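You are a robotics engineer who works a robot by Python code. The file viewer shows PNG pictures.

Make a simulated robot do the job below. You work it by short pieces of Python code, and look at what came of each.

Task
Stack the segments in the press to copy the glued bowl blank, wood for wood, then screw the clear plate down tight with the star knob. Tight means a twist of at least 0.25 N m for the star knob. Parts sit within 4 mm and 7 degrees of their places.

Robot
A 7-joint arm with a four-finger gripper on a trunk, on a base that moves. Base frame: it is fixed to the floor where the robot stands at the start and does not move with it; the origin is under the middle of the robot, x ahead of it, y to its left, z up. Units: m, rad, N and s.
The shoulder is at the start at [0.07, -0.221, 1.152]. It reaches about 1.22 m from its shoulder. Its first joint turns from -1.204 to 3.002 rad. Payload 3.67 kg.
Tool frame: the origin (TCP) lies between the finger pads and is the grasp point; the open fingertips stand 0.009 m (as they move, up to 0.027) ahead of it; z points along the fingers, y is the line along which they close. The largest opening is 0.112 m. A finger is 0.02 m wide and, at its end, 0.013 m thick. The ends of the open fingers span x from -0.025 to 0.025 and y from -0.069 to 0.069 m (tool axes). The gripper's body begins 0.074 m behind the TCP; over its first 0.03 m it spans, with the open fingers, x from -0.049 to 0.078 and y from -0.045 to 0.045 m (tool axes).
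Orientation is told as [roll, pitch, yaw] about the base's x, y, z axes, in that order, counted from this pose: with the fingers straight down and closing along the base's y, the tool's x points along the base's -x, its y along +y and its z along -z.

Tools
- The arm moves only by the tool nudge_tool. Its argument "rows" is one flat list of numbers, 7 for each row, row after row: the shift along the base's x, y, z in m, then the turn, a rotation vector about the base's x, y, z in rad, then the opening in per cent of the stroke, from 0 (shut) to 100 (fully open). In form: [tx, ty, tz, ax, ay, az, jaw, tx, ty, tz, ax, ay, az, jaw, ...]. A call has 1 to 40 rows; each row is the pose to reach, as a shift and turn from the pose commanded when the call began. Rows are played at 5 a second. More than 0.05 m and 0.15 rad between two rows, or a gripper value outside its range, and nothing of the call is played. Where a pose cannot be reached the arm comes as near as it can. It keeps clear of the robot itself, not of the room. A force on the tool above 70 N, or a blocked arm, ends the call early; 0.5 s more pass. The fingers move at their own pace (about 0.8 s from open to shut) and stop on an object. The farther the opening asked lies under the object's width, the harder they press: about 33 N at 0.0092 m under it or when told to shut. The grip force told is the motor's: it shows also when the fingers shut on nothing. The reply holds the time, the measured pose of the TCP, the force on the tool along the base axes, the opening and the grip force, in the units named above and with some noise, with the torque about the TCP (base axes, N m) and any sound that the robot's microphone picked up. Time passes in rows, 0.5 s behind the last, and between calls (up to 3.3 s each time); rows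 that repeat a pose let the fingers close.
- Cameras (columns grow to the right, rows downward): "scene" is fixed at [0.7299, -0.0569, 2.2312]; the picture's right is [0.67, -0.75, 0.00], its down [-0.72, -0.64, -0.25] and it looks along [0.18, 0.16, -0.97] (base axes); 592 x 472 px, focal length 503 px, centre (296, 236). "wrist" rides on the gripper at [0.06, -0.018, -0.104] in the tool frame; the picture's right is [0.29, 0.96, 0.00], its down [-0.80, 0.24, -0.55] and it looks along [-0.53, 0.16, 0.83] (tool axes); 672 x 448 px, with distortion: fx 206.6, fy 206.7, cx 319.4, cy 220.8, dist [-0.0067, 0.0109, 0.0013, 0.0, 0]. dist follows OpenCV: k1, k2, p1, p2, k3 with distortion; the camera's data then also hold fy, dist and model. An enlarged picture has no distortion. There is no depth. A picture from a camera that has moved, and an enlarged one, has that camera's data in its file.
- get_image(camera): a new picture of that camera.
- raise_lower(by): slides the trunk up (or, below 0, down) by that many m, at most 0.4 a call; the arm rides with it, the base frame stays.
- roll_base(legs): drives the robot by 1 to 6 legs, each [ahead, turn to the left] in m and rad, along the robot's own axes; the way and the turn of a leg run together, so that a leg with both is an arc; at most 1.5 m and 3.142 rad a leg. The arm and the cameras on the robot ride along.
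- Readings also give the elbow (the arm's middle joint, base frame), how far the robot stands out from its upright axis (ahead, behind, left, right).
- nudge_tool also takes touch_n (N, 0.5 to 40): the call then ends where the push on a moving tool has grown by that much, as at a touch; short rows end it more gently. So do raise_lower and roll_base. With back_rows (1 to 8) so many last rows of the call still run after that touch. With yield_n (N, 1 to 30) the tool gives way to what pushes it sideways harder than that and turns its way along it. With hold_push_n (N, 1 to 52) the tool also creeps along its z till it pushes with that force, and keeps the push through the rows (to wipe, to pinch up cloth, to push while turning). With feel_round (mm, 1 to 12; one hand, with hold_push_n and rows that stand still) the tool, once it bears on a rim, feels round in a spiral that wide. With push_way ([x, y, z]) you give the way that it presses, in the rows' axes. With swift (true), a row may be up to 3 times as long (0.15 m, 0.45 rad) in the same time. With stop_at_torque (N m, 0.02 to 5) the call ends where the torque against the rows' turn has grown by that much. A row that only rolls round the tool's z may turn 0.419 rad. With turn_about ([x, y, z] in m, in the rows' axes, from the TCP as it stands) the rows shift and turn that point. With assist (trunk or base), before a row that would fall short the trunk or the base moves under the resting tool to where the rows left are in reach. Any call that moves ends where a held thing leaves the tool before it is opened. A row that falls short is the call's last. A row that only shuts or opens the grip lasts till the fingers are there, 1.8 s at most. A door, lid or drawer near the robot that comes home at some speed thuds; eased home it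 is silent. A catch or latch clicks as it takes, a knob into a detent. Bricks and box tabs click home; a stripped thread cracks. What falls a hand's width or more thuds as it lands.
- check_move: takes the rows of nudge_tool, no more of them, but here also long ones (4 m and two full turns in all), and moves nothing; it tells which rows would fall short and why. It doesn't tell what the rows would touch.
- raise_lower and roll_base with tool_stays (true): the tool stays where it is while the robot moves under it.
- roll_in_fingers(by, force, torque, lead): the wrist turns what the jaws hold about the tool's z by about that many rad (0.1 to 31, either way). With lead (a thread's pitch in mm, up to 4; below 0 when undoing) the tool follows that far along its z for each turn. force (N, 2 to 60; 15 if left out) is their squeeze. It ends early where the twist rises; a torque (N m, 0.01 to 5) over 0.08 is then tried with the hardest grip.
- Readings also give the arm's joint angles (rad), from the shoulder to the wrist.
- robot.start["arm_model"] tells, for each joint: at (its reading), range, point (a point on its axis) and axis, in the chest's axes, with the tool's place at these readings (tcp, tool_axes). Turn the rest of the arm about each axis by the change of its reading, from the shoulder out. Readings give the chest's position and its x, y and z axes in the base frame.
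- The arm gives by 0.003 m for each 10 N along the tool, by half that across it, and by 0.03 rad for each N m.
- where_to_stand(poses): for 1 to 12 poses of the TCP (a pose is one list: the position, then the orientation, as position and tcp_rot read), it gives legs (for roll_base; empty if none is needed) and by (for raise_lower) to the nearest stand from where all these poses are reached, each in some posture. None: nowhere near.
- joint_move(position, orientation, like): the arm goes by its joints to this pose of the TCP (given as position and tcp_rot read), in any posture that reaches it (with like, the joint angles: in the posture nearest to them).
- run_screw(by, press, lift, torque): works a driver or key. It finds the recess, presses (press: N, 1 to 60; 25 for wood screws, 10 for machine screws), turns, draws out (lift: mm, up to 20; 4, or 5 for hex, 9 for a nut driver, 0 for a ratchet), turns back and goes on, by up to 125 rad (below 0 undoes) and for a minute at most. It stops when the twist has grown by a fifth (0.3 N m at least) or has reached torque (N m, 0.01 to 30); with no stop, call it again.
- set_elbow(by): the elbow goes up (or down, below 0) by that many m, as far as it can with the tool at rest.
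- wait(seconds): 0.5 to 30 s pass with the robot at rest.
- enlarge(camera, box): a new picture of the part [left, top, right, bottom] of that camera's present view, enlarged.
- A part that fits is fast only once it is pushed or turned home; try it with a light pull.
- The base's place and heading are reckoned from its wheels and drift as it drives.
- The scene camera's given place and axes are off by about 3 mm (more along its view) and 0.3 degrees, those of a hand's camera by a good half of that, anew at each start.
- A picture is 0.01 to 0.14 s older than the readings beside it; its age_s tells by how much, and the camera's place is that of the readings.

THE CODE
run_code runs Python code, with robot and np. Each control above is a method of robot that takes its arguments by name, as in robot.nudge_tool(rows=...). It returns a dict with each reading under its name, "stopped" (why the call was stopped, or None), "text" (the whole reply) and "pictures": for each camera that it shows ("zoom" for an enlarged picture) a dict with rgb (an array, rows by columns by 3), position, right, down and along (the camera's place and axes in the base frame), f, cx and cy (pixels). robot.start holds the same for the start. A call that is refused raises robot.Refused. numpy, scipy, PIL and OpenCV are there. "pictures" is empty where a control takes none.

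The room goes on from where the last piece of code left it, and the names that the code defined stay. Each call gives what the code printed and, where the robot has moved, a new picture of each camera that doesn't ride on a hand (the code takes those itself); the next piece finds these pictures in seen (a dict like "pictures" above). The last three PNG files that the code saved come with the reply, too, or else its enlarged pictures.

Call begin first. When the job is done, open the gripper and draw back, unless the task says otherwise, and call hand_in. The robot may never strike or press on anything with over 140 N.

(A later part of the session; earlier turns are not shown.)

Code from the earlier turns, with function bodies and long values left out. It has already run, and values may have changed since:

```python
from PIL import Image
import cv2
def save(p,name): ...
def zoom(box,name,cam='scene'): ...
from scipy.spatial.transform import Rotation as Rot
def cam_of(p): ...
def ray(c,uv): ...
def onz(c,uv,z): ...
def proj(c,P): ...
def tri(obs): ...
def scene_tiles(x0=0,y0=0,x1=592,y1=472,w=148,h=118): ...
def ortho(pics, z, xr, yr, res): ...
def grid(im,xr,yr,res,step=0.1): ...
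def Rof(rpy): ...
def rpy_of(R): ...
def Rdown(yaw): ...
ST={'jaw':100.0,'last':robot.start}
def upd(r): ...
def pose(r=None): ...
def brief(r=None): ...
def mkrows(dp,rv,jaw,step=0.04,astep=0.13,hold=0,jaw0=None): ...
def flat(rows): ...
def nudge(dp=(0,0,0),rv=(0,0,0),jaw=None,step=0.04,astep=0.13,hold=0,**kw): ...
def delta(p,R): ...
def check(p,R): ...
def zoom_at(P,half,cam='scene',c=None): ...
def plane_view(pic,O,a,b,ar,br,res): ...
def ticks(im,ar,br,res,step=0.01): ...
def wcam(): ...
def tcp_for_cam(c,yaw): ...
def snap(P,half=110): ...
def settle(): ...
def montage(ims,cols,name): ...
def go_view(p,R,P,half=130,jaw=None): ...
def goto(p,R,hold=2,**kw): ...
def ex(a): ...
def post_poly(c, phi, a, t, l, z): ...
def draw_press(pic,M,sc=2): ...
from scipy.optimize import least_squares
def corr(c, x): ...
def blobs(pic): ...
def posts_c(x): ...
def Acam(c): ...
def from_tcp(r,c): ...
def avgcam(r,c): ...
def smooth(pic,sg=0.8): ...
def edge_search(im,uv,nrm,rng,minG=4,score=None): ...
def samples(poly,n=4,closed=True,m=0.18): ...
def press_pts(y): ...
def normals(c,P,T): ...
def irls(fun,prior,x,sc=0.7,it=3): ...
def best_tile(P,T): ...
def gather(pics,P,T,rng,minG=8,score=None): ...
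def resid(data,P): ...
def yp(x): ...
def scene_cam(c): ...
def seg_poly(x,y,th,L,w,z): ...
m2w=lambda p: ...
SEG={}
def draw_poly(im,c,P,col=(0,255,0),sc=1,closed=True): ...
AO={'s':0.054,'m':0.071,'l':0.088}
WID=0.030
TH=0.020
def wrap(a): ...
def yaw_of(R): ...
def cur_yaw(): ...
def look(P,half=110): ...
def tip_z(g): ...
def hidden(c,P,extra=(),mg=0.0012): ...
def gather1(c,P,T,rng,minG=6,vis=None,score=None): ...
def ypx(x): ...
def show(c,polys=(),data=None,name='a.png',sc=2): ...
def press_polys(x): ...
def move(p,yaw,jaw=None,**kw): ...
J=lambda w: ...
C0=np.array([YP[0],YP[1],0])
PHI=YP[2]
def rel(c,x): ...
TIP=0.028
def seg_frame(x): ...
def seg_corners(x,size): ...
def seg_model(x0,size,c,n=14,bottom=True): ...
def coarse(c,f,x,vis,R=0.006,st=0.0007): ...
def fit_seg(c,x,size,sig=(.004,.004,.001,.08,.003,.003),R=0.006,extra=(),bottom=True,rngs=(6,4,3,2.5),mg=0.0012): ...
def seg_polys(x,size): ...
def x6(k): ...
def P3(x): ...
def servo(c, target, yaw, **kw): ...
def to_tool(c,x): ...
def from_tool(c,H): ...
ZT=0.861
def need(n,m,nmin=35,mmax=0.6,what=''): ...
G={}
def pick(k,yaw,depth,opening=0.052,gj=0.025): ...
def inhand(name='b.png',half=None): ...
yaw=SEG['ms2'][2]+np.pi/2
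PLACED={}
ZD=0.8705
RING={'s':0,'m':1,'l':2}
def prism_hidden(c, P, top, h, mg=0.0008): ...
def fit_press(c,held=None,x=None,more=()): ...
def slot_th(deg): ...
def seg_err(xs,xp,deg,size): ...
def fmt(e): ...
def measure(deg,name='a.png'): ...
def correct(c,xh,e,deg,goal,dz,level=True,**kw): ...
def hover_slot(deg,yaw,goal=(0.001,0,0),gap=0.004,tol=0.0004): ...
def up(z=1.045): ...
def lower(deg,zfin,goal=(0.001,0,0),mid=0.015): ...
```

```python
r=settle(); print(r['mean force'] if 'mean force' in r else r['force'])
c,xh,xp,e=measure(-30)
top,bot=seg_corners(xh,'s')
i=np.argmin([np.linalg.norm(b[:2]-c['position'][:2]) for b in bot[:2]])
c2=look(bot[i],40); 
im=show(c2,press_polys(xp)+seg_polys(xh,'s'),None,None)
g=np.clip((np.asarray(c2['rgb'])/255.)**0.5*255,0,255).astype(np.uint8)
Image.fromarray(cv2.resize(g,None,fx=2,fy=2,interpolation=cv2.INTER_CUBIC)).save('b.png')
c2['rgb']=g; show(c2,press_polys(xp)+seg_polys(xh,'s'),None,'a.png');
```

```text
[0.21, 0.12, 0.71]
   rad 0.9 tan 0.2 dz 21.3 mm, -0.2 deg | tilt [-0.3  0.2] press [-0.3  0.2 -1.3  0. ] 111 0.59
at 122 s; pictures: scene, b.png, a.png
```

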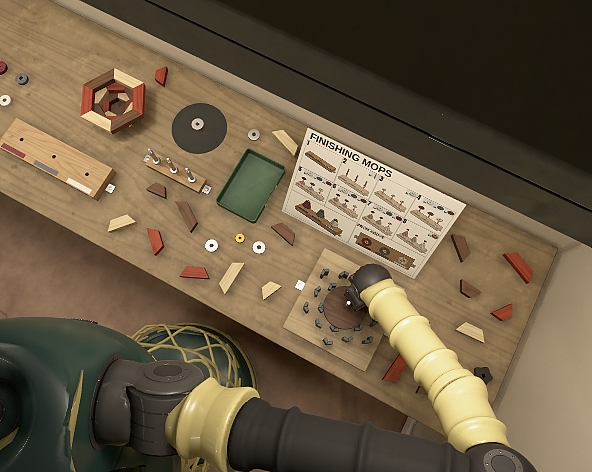

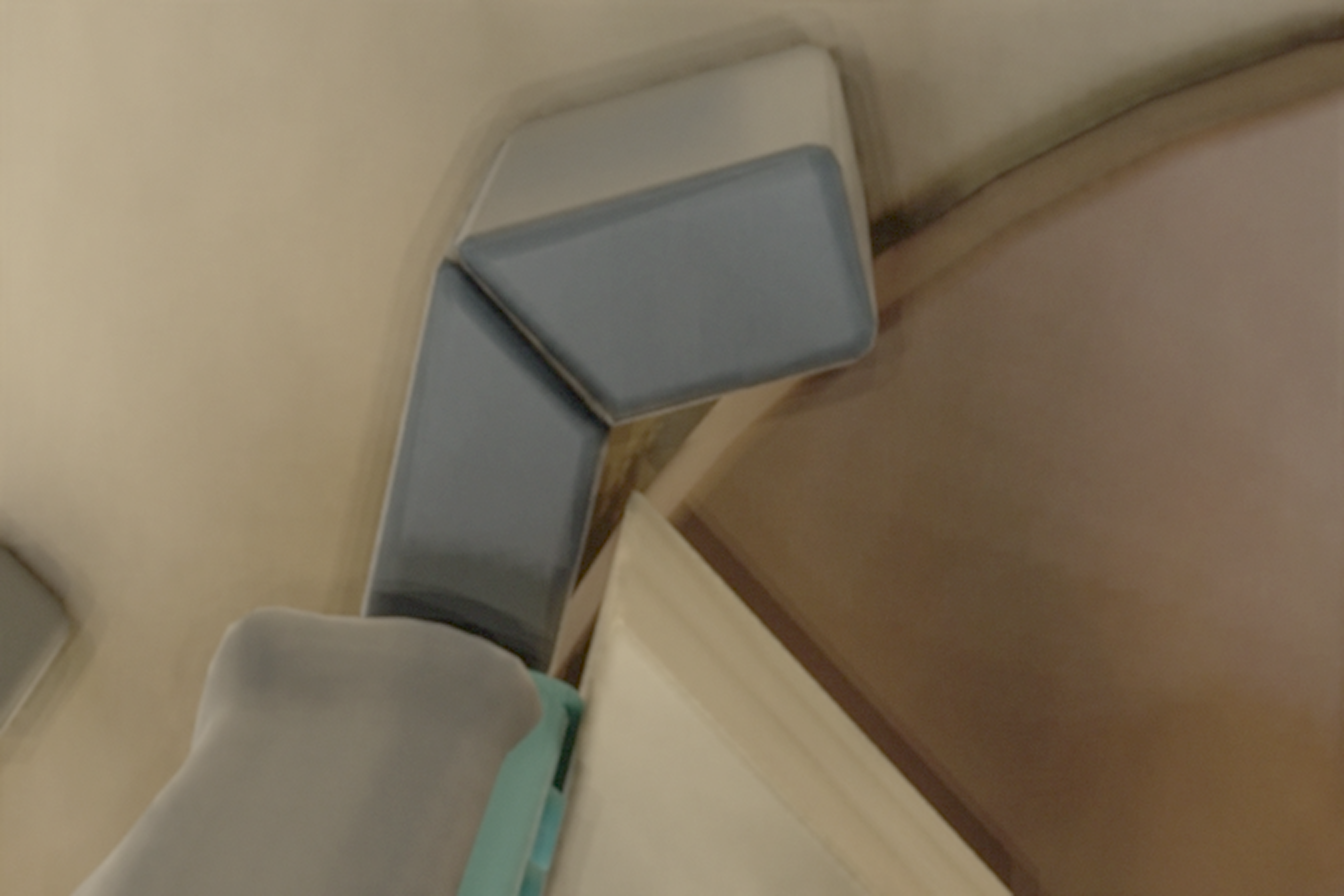

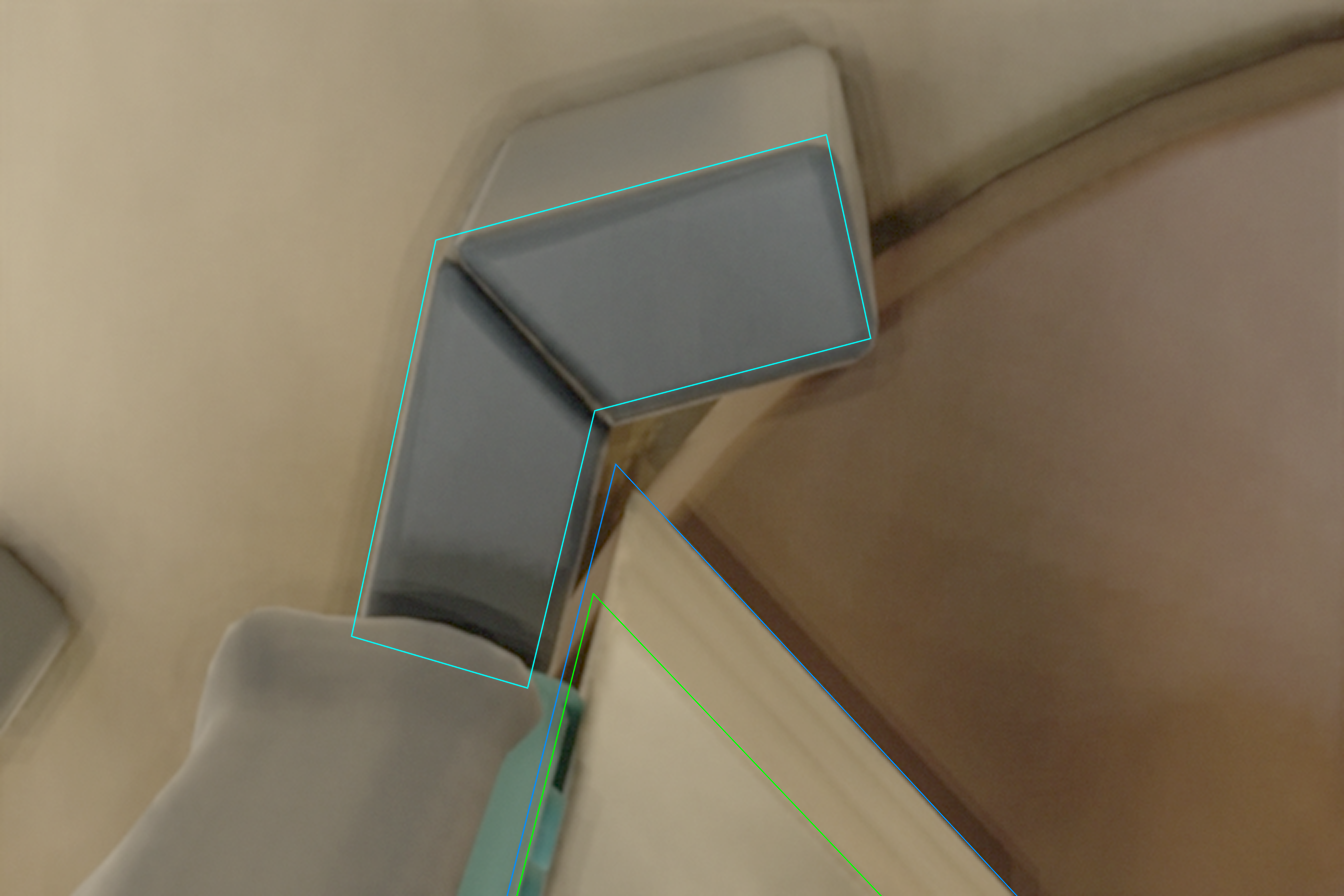

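```python
r=nudge([0,0,-0.004],step=0.001,touch_n=4,hold=3); brief(); print(r.get('mean force'))
c,xh,xp,e=measure(-30)
```

```text
t 123.9 p [0.9605, -0.0555, 0.927] rot [0.001, 0.001, 1.289] F [-0.1, -0.2, 0.3] T [0.01, -0.02, 0.03] w 0.0302 g 15.3 q [0.44, 1.92, 1.97, 2.27, -1.8, -0.83, -0.12] stop None
[0.04, -0.34, -0.4]
   rad 0.6 tan 0.2 dz 17.6 mm, -0.2 deg | tilt [-0.3  0.1] press [ 0.3  0.3 -1.3  0.1] 117 0.51
at 124 s; pictures: scene, a.png
```

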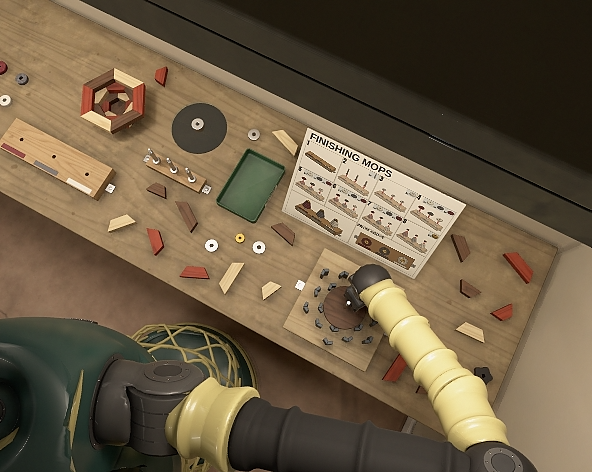

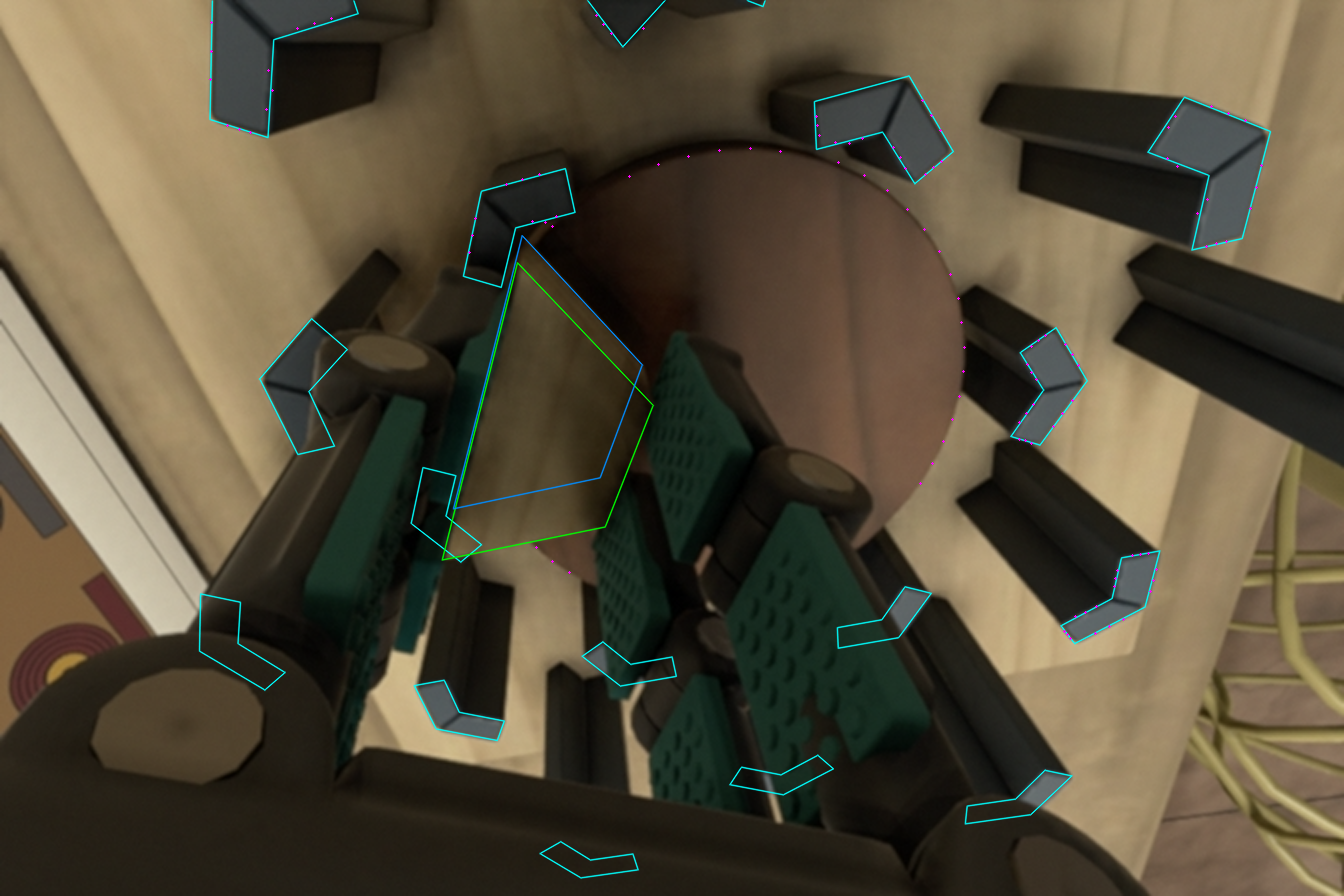

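```python
def release(opening=0.036,lift=0.075):
    r=nudge(jaw=J(opening),hold=3); brief()
    r=nudge([0,0,0.012],step=0.004,hold=0)
    r=nudge([0,0,lift-0.012],step=0.02,hold=3); brief()
def nominal(deg,size,rad=0.001):
    th=slot_th(deg); p=C0+ex(th)*(AO[size]-WID/2+rad); return np.array([p[0],p[1],ZD+TH*(RING[size]+1),th,0,0])
def verify(keys=None,name='a.png',half=170):
    c=look(C0+[0,0,0.89],half); xp,n,m,data=fit_press(c); polys=press_polys(xp); D=[]
    print('press',(xp*1000).round(1),n,round(m,2))
    for key in (keys or list(PLACED)):
        nm,x0=PLACED[key]; x=x0.copy(); x[:2]+=xp[:2]; x[2]+=xp[3]
        xs,n,m,data=fit_seg(c,x,nm[1],sig=(.0015,.0015,.0005,.03,.003,.003),R=0,bottom=False,rngs=(4,3,2,2))
        e=seg_err(xs,xp,key[1],nm[1]); print(' ',key,nm,fmt(e),n,round(m,2)); polys+=seg_polys(xs,nm[1])[:1]; D+=data
    show(c,polys,D,name); save(c,'raw.png'); return c
r=nudge([0,0,-0.0075],step=0.001,touch_n=4,hold=3); brief()
c,xh,xp,e=measure(-30)
release()
PLACED[(0,-30)]=('ms2',nominal(-30,'s'))
verify();
```

```text
t 126.3 p [0.9594, -0.056, 0.9199] rot [0.001, -0.001, 1.289] F [-0.4, -0.4, 0.5] T [0.04, 0.01, 0.0] w 0.0302 g 15.6 q [0.44, 1.9, 1.96, 2.26, -1.81, -0.83, -0.12] stop stopped in row 9: the force on the tool changed by as much as was asked; the commanded pose now lies on the row's line, as far along as the tool got
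   rad 0.5 tan 0.1 dz 9.9 mm, -0.2 deg | tilt [-0.3  0.2] press [-0.1  0.7 -1.4  0.3] 116 0.6
t 127.7 p [0.9594, -0.0558, 0.9197] rot [0.0, -0.001, 1.289] F [0.9, -0.3, 1.3] T [0.0, -0.03, 0.0] w 0.0353 g 0.4 q [0.44, 1.9, 1.96, 2.26, -1.82, -0.83, -0.11] stop None
t 130.1 p [0.961, -0.0563, 0.9935] rot [0.001, -0.001, 1.289] F [-0.2, -0.1, 0.2] T [-0.02, -0.01, -0.02] w 0.0353 g 0.0 q [0.5, 2.02, 2.02, 2.32, -1.66, -0.89, -0.2] stop None
press [ 1.   0.3 -0.  -0.2] 211 0.41
  (0, -30) ms2 rad 0.0 tan 0.6 dz 0.3 mm, 1.7 deg 46 0.32
at 130 s; pictures: scene, a.png, raw.png
```

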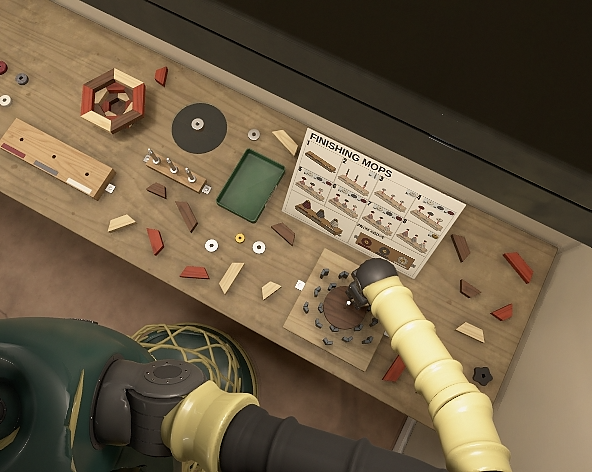

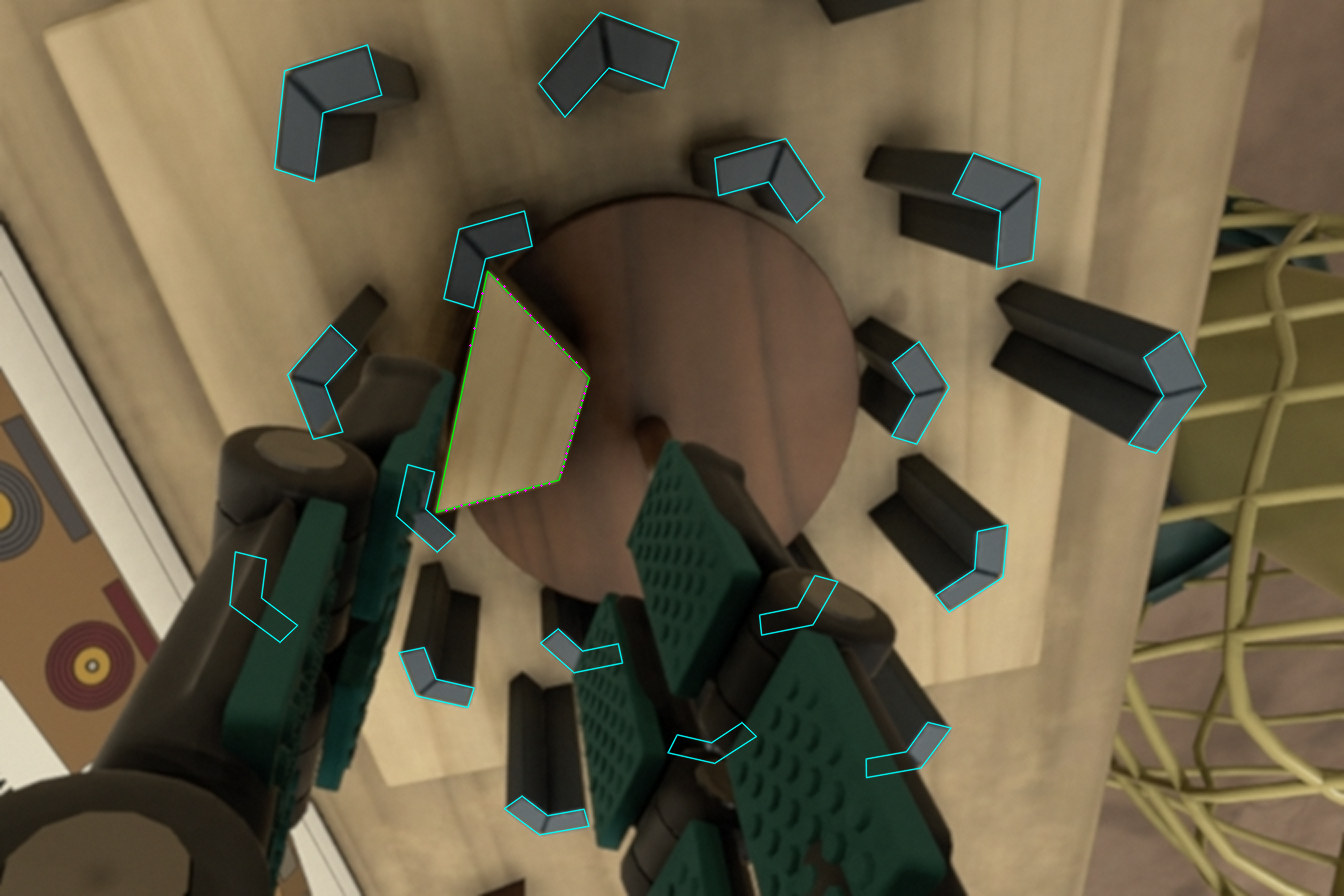

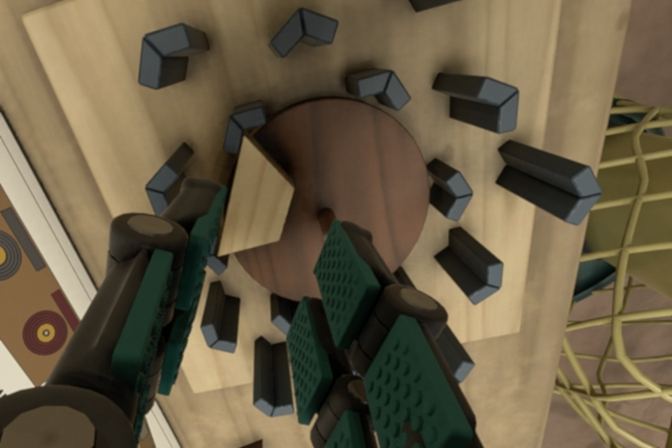

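```python
from scipy.optimize import linprog
def xs_of(deg,size,g):
    th=slot_th(deg); p=C0+ex(th)*(AO[size]-WID/2+g[0])+ex(th+np.pi/2)*g[1]
    return np.array([p[0],p[1],ZD+TH*(RING[size]+1),th+g[2],0,0])
def ndeg(d): return int((d+180)%360-180)
def gaps(deg,size,g):
    k=RING[size]; Q=seg_corners(xs_of(deg,size,g),size)[0]; n=ex(slot_th(deg)); out=[]
    for i in(0,1): out.append(AO[size]+0.002-(Q[i]-C0)@n)
    for s,mine,his in((1,(1,2),(0,3)),(-1,(0,3),(1,2))):
        key=(k,ndeg(deg+60*s))
        N=seg_corners(PLACED[key][1] if key in PLACED else nominal(deg+60*s,size,0.0009),size)[0]
        a,b=N[his[0]],N[his[1]]; t=(b-a)/np.linalg.norm(b-a); m=np.array([t[1],-t[0],0])
        if m@(N.mean(0)-a)>0:m=-m
        out+=[(Q[i]-a)@m for i in mine]
    return np.array(out)
def best_goal(deg,size):
    g0=gaps(deg,size,(0,0,0)); A=np.array([(gaps(deg,size,e*1e-4)-g0)/1e-4 for e in np.eye(3)]).T
    bias=np.array([0.0003,0.0003,0,0,0,0])
    f=lambda g:np.r_[np.exp(-(g0+bias+A@g)/0.0006/2),g[2]*15]
    g=least_squares(f,[0.001,0,0],x_scale=[1e-3,1e-3,1e-2]).x
    print('goal',(g[:2]*1000).round(1),np.degrees(g[2]).round(1),'gaps',(gaps(deg,size,g)*1000).round(1)); return tuple(g)
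def verify(keys=None,name='a.png',half=170,store=True,c=None):
    c=c or look(C0+[0,0,0.89],half); xp,n,m,data=fit_press(c); polys=press_polys(xp); D=[]
    print('press',(xp*1000).round(1),n,round(m,2)); E={}
    for key in (keys or list(PLACED)):
        nm,x0=PLACED[key]; x=x0.copy(); x[:2]+=xp[:2]; x[2]+=xp[3]
        xs,n,m,data=fit_seg(c,x,nm[1],sig=(.0015,.0015,.0005,.03,.003,.003),R=0,bottom=False,rngs=(5,3,2,2))
        e=seg_err(xs,xp,key[1],nm[1]); print(' ',key,nm,fmt(e),n,round(m,2)); polys+=seg_polys(xs,nm[1])[:1]; D+=data; E[key]=e
        if store and n>=34 and m<0.6: PLACED[key]=(nm,xs_of(key[1],nm[1],(e[0],e[1],e[3])))
    show(c,polys,D,name); return c,E
def inhand(name='b.png',half=None):
    size=G['size']; p,R=pose()
    c=look(p+R@G['H'][0],half or(110 if size=='s' else 150))
    H0=(np.array([G['H'][0][0],-0.0009,G['z0']]),G['H'][1])
    xh,n,m,data=fit_seg(c,from_tool(c,H0),size,sig=(.001,.001,.0003,.01,.005,.01),R=0,mg=0.0003)
    H=to_tool(c,xh); print('hand',(H[0]*1000).round(1),'yaw',round(np.degrees(wrap(2*(xh[3]-yaw_of(c['tR'])-np.pi/2))/2),2),'tilt',np.degrees(xh[4:]).round(2),n,round(m,2))
    show(c,seg_polys(xh,size),data,name); need(n,m,15,0.8); G['H']=H
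    return H
def pick(k,yaw,depth,opening=0.052,gj=0.025):
    size=k[1]; xs=x6(k); hf=110 if size=='s' else 150
    al=lambda xs:yaw+wrap(2*(xs[3]+np.pi/2-yaw))/2
    move([xs[0],xs[1],0.945],yaw,jaw=J(opening)); brief(); print('elbow',ST['last']['elbow'])
    c=look(P3(xs),90 if size=='s' else 115); xs,n,m,data=fit_seg(c,xs,size,sig=(.004,.004,.001,.08,.003,.003)); print('hover',xs,n,round(m,2))
    show(c,seg_polys(xs,size),data); need(n,m)
    servo(c,[xs[0],xs[1],0.90],al(xs),step=0.015)
    c=look(P3(xs),hf); x2,n,m,data=fit_seg(c,xs,size,sig=(.004,.004,.001,.08,.003,.003),R=0.003); print('low',x2,n,round(m,2),c['tp'])
    show(c,seg_polys(x2,size),data); need(n,m,28); xs=x2
    r=servo(c,[xs[0],xs[1],xs[2]+TIP-depth],al(xs),step=0.005,touch_n=6)
    if r['stopped']: raise RuntimeError(r['text'])
    c=look(P3(xs),hf); x2,n,m,data=fit_seg(c,xs,size,sig=(.004,.004,.001,.08,.003,.003),R=0.002); print('down',x2,n,round(m,2),c['tp'])
    show(c,seg_polys(x2,size),data); need(n,m,22); xs=x2
    H=to_tool(c,xs)
    r=nudge(jaw=J(gj),hold=2); brief()
    if r['grip_force']<4 or not 0.026<r['gripper_width']<0.033: raise RuntimeError('grip '+r['text'])
    r=nudge([0,0,0.04],step=0.012,hold=2)
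    G.update(k=k,size=size,H=H,z0=H[0][2],side=np.sign(H[1][1,0]))
    return inhand()
def down_to(deg,dz,e,step=0.0015):
    for i in range(3):
        r=nudge([0,0,dz-e[2]],step=step,touch_n=4.5,hold=2)
        c,xh,xp,e=measure(deg)
        if not r['stopped'] or e[2]-dz<0.0012: return True,c,xh,e
        print('   touch',r['force'])
        if r['force'][2]>2.5: break
    return False,c,xh,e
def lower(deg,goal,zfin,mid=0.016):
    c,xh,xp,e=measure(deg)
    ok,c,xh,e=down_to(deg,mid,e)
    if not ok: raise RuntimeError('blocked on the way in')
    if max(abs(e[0]-goal[0]),abs(e[1]-goal[1]))>0.0004:
        correct(c,xh,e,deg,goal,0,level=False); c,xh,xp,e=measure(deg)
    ok,c,xh,e=down_to(deg,zfin,e,0.0012); brief()
    if e[2]>zfin+0.003: raise RuntimeError('blocked near the end')
    return e
def yaw_for(deg,lo=-1.6,hi=3.8):
    y=slot_th(deg)-G['side']*np.pi/2
    y=lo+(y-lo)%(2*np.pi); assert y<=hi,y; return y
def place(deg):
    size=G['size']; goal=best_goal(deg,size)
    hover_slot(deg,yaw_for(deg)+goal[2],goal)
    depth=TIP-G['H'][0][2]
    lower(deg,goal,depth+0.0008 if size!='l' else 0.0)
    release()
    PLACED[(RING[size],ndeg(deg))]=(G['k'],xs_of(deg,size,goal))
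    return verify([k for k in PLACED if k[0]==RING[size]])
def go_over(k,yaw,z=1.06):
    xs=x6(k); move([xs[0],xs[1],z],yaw); print('over',k,'elbow',ST['last']['elbow'])
verify()
up(1.06); yaw=SEG['ws2'][2]+np.pi/2
go_over('ws2',yaw); pick('ws2',yaw,0.007); up(1.06)
place(30);
```

```text
press [ 1.   0.3 -0.1 -0.2] 208 0.36
  (0, -30) ms2 rad 0.0 tan 0.7 dz 0.3 mm, 1.7 deg 46 0.32
over ws2 elbow [0.7515, -0.3775, 1.4989]
t 136.5 p [1.1863, -0.2606, 0.9484] rot [-0.004, 0.004, 1.693] F [0.9, 0.1, 0.2] T [-0.02, -0.04, -0.01] w 0.0519 g 0.0 q [0.58, 1.88, 1.96, 1.7, -1.39, -0.97, -1.21] stop None
elbow [0.7812, -0.3728, 1.4582]
hover [ 1.1893 -0.2649  0.8595  0.1186 -0.0003  0.0002] 56 0.3
low [ 1.1898 -0.2657  0.8599  0.1205 -0.0005  0.001 ] 57 0.32 [ 1.1886 -0.264   0.9009]
down [ 1.1898 -0.266   0.8601  0.1219 -0.0007  0.0023] 56 0.36 [ 1.1897 -0.2661  0.8812]
t 141.2 p [1.1897, -0.2667, 0.8818] rot [-0.007, -0.001, 1.692] F [-0.2, -0.1, -0.4] T [0.01, 0.0, 0.0] w 0.03 g 16.6 q [0.56, 1.8, 1.89, 1.63, -1.41, -0.88, -1.22] stop None
hand [ 0.8 -1.  21. ] yaw 0.3 tilt [-0.24  0.41] 42 0.18
goal [1.7 0.8] 0.2 gaps [0.1 0.4 0.5 0.6 0.3 1.1]
elbow [0.7466, -0.3732, 1.5105]
t 150.2 p [0.948, -0.0133, 0.9493] rot [0.0, 0.005, 2.354] F [0.5, -0.4, -0.6] T [0.02, 0.0, 0.01] w 0.03 g 16.3 q [0.53, 1.88, 1.98, 2.34, -1.82, -0.96, -1.1] stop None
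hand [ 0.8 -0.9 21. ] yaw 0.19 tilt [0.14 0.03] 48 0.34
   rad 2.0 tan 3.8 dz 37.6 mm, 0.8 deg | tilt [0.1 0. ] press [-0.5  0.8 -1.7  0.1] 133 0.53
   rad 1.4 tan 0.6 dz 25.1 mm, 0.3 deg | tilt [0.1 0.1] press [ 0.3 -0.1 -0.4 -0.5] 115 0.56
   rad 1.4 tan 0.6 dz 25.2 mm, 0.3 deg | tilt [0.1 0.1] press [ 0.3 -0.1 -0.3 -0.5] 111 0.57
   rad 1.3 tan 0.7 dz 21.1 mm, 0.3 deg | tilt [0.2 0. ] press [-0.7  0.1 -0.7 -0.3] 109 0.53
   touch [0.0, 0.3, 1.9]
   rad 1.3 tan 0.6 dz 21.0 mm, 0.3 deg | tilt [0.2 0. ] press [-0.7  0.1 -0.3 -0.3] 111 0.59
   touch [0.7, -0.4, 1.4]
   rad 1.3 tan 0.4 dz 20.6 mm, 0.3 deg | tilt [0.2 0.1] press [ 0.3  0.4 -1.9  0.5] 105 0.64
   touch [-0.3, 0.8, -0.1]
Traceback (most recent call last):
  File "code37", line 92, in <module>
    place(30);
    ~~~~~^^^^
  File "code37", line 83, in place
    lower(deg,goal,depth+0.0008 if size!='l' else 0.0)
    ~~~~~^^^^^^^^^^^^^^^^^^^^^^^^^^^^^^^^^^^^^^^^^^^^^
  File "code37", line 70, in lower
    if not ok: raise RuntimeError('blocked on the way in')
               ^^^^^^^^^^^^^^^^^^^^^^^^^^^^^^^^^^^^^^^^^^^
RuntimeError: blocked on the way in
at 156 s; pictures: scene, b.png, a.png
```

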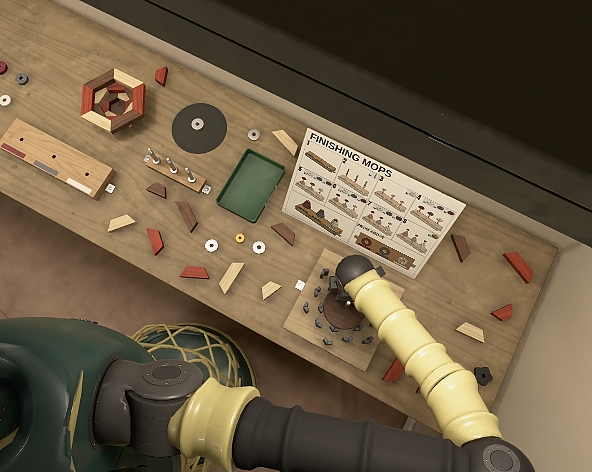

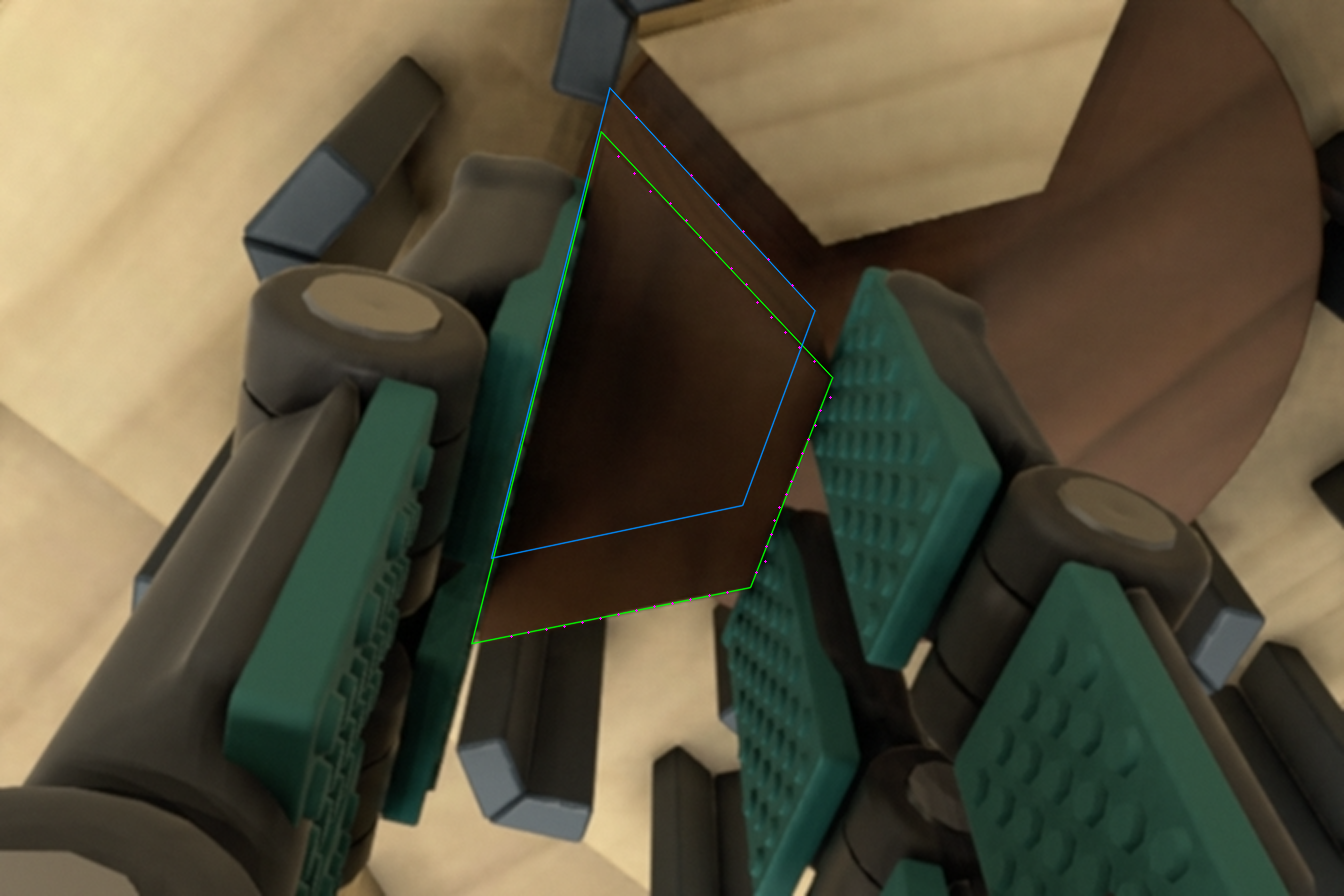

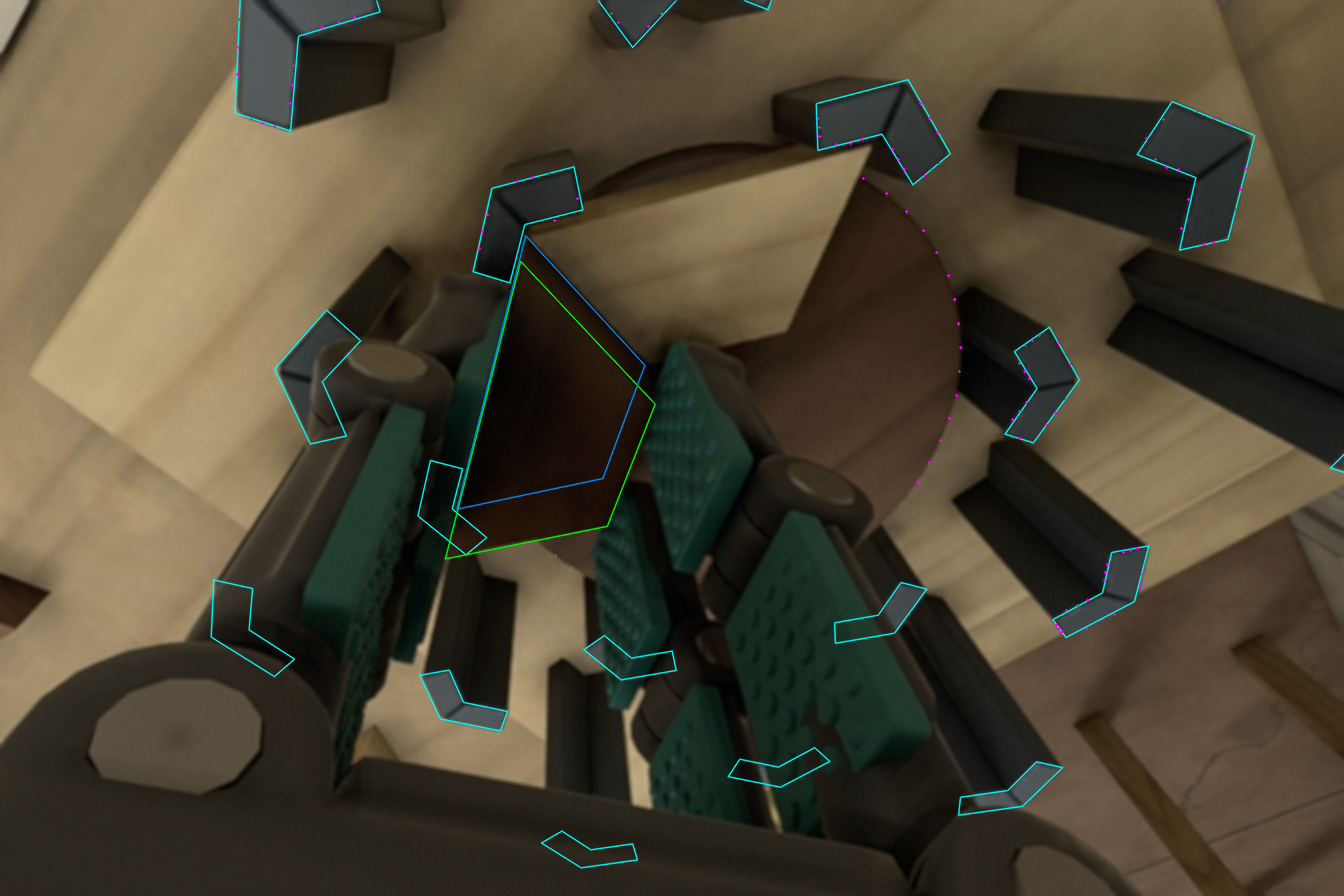

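```python
def ft(n=8):
    F=[];Tq=[]
    for i in range(n):
        r=settle(); F.append(r.get('mean force',r['force'])); Tq.append(r['ft_torque'])
    R=pose()[1]; return R.T@np.mean(F,0),R.T@np.mean(Tq,0)
f0=ft(); print(f0,ST['last']['position'])
nudge([0,0,-0.001],hold=2); f1=ft(); print(f1,ST['last']['position'])
c,xh,xp,e=measure(30)
top,bot=seg_corners(xh,'s')
i=np.argmin([np.linalg.norm(b[:2]-c['position'][:2]) for b in bot[:2]])
def gam(c,g=0.5):
    d=dict(c); d['rgb']=np.clip((np.asarray(c['rgb'])/255.)**g*255,0,255).astype(np.uint8); return d
c2=gam(look(bot[i],45)); show(c2,[],None,'b.png')
c2=gam(look(bot[1-i],45)); show(c2,press_polys(xp)+seg_polys(xh,'s'),None,'c.png')
nudge([0,0,0.004],hold=2); f2=ft(); print(f2,ST['last']['position'])
print(G['H'])
```

```text
(array([-0.0878,  0.0053,  0.121 ]), array([-0.0071, -0.007 , -0.    ])) [0.9507, -0.0172, 0.9328]
(array([0.1781, 0.1329, 0.3507]), array([-0.0079,  0.0098,  0.0025])) [0.9504, -0.0171, 0.9311]
   rad 1.3 tan 0.5 dz 20.0 mm, 0.3 deg | tilt [0.2 0.1] press [ 0.3  0.3 -1.8  0.1] 108 0.58
(array([-0.0963,  0.144 ,  0.2349]), array([ 0.0088, -0.0054,  0.005 ])) [0.9497, -0.017, 0.9355]
(array([ 0.0008, -0.0009,  0.021 ]), array([[-0.0033, -1.    ,  0.0047],
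       [-1.    ,  0.0033, -0.0022],
       [ 0.0022, -0.0047, -1.    ]]))
at 170 s; pictures: scene, a.png, b.png, c.png
```

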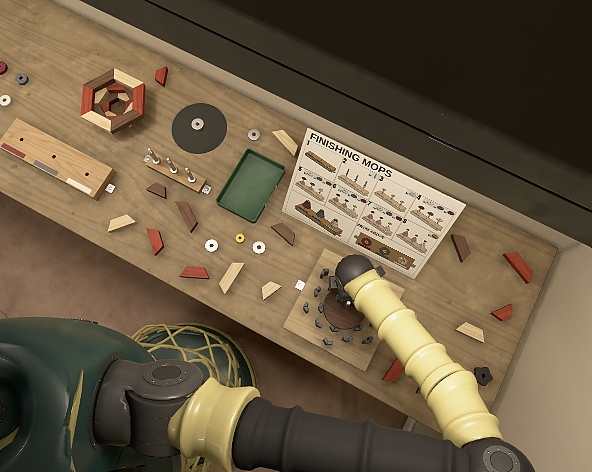

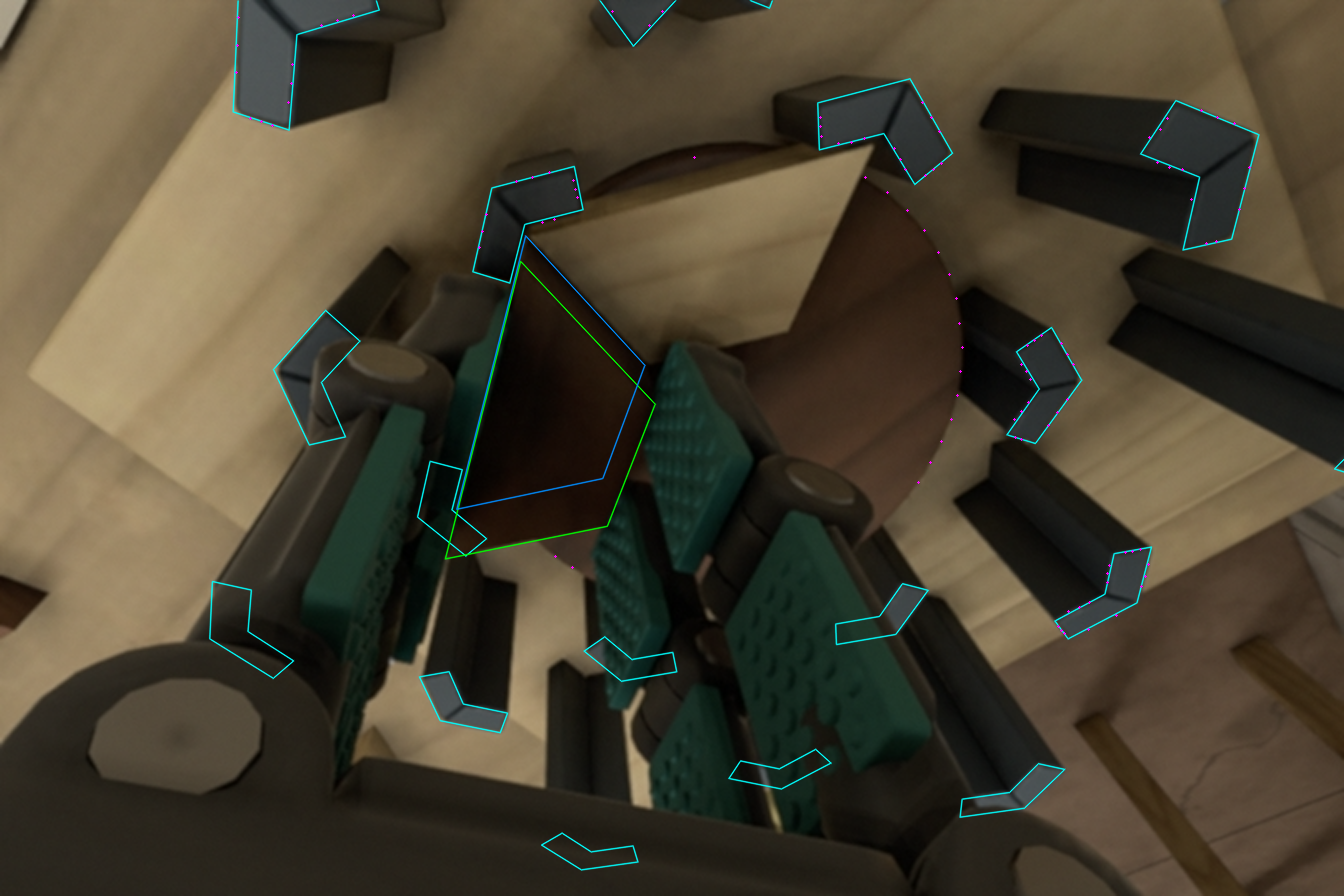

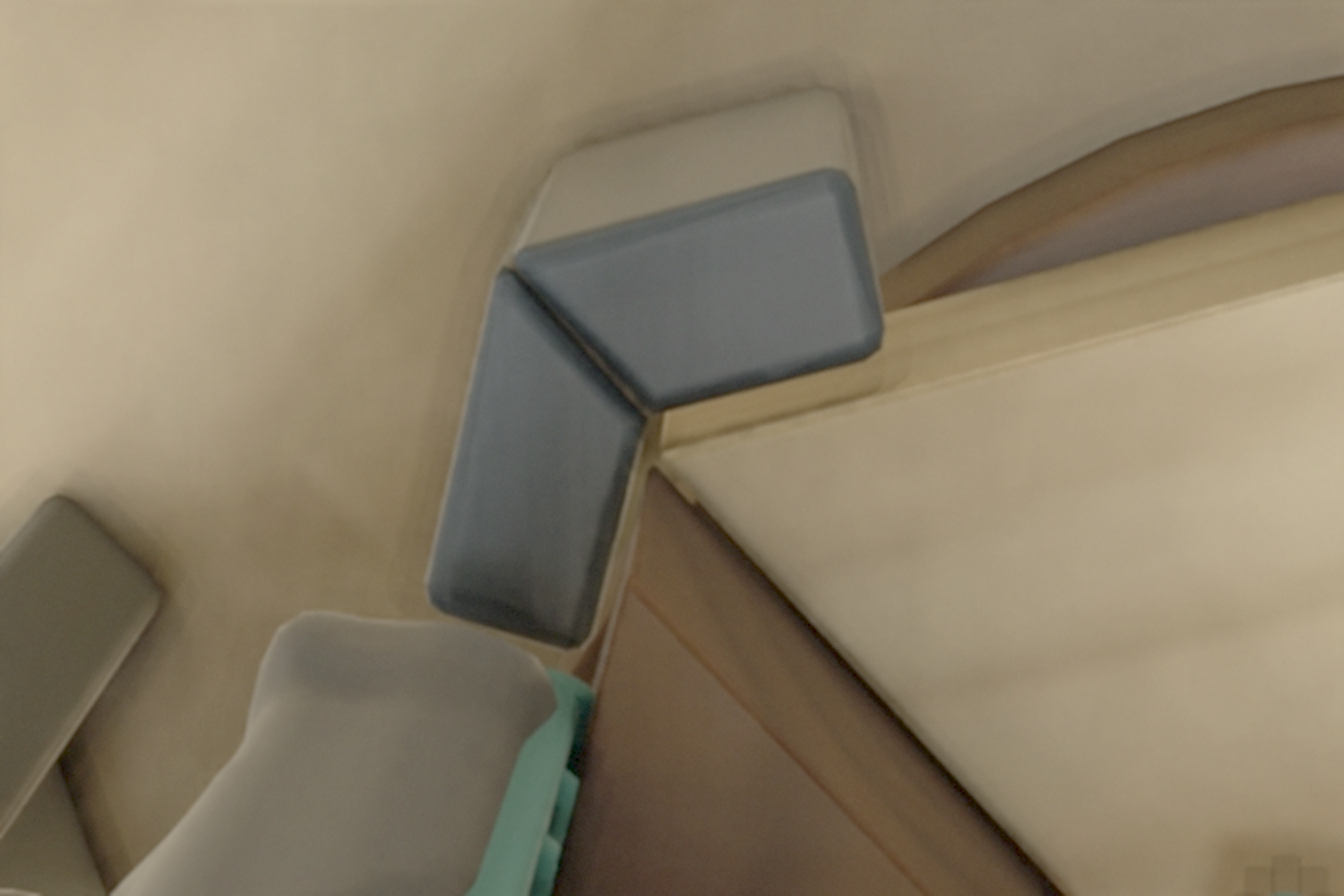

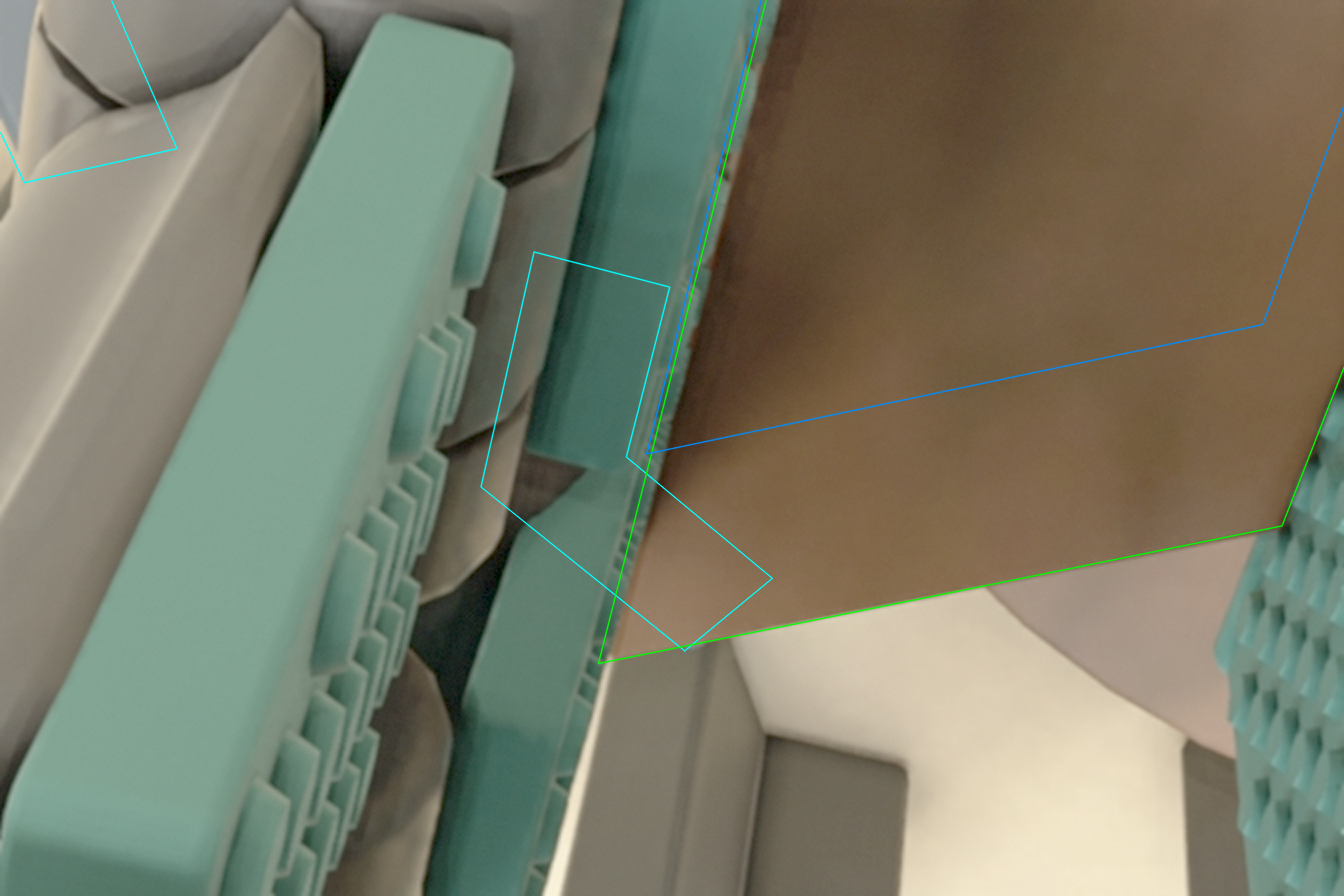

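```python
goal=(0.0012,0.0009,0.003)
def align(deg,goal,dz=None,tol=0.0003,nmax=4):
    for i in range(nmax+1):
        c,xh,xp,e=measure(deg)
        if i==nmax or(abs(e[0]-goal[0])<tol and abs(e[1]-goal[1])<tol and abs(e[3]-goal[2])<0.008): break
        correct(c,xh,e,deg,goal,0 if dz is None else dz-e[2],level=False)
    return c,xh,xp,e
c,xh,xp,e=align(30,goal,0.023)
for i in range(4):
    r=nudge([0,0,-0.002],hold=2); c,xh,xp,e=measure(30); print(r['mean force'])
    if r['mean force'][2]>2.5: break
```

```text
rad 1.3 tan 0.9 dz 23.4 mm, 0.3 deg | tilt [0.2 0.1] press [-0.  -0.1 -2.1  0.8] 112 0.63
   rad 1.4 tan 0.6 dz 21.4 mm, 0.4 deg | tilt [0.2 0.1] press [ 0.7  0.6 -1.2  0.6] 108 0.61
[-0.07, 0.13, -0.36]
   rad 1.4 tan 0.7 dz 20.6 mm, 0.4 deg | tilt [0.2 0.2] press [-0.2  0.8 -3.8  0.1] 109 0.65
[0.2, -1.03, 2.7]
at 171 s; pictures: scene, a.png
```

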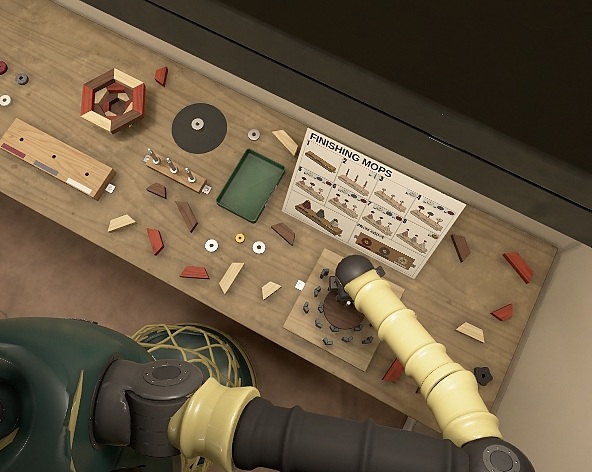

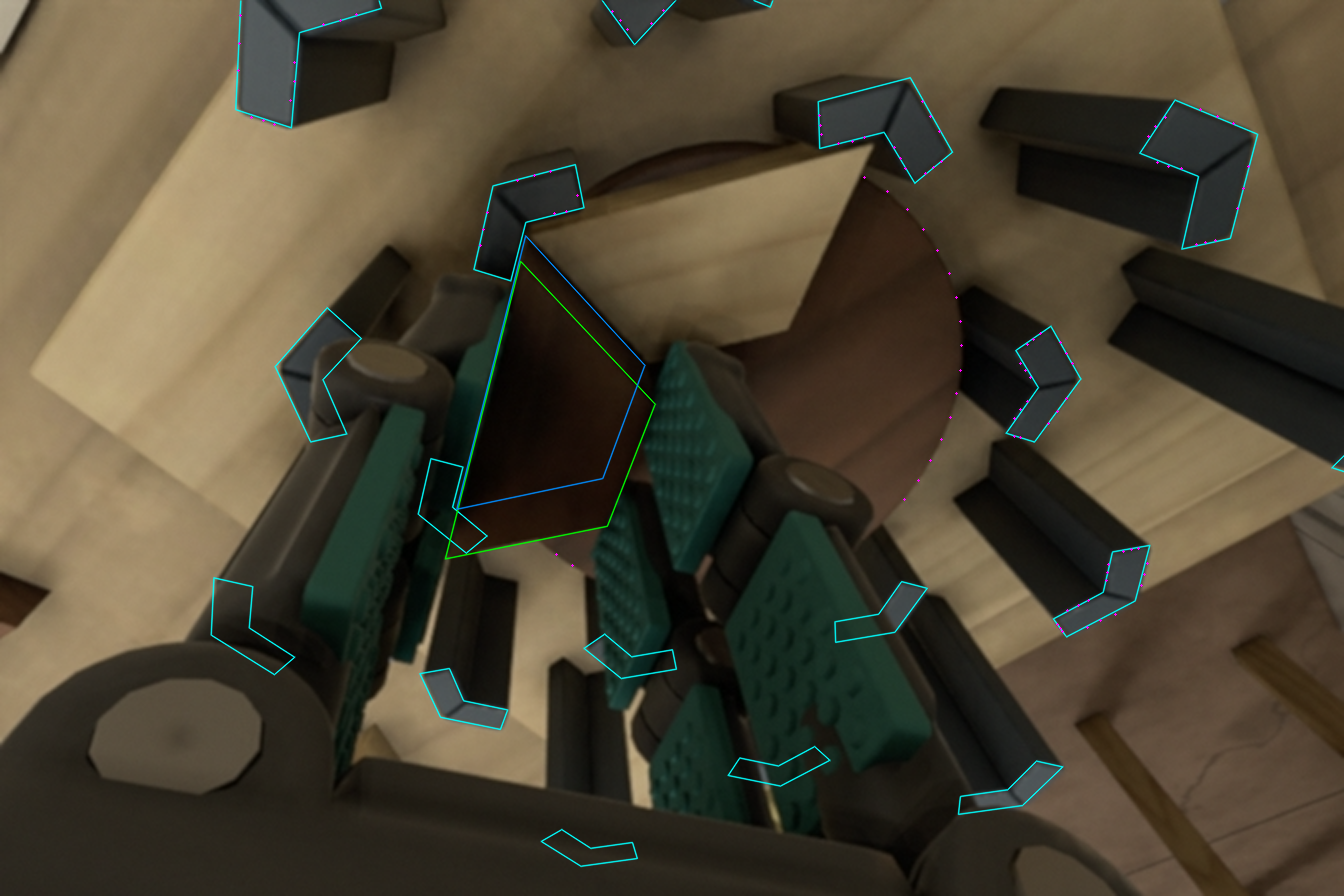

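```python
f1=ft(12); print(f1,f2)
F=f1[0]-f2[0]; Tq=f1[1]-f2[1]*0
print('F',F,'T',Tq,'x',(F[0]*0.041-Tq[1])/F[2],'y',(Tq[0]+0.041*F[1])/F[2])
```

```text
(array([0.8862, 0.4553, 0.2149]), array([-0.0221,  0.0262, -0.0042])) (array([-0.0963,  0.144 ,  0.2349]), array([ 0.0088, -0.0054,  0.005 ]))
F [ 0.9825  0.3112 -0.02  ] T [-0.0221  0.0262 -0.0042] x -0.7058960079950042 y 0.4677389170984519
at 177 s; pictures: scene
```

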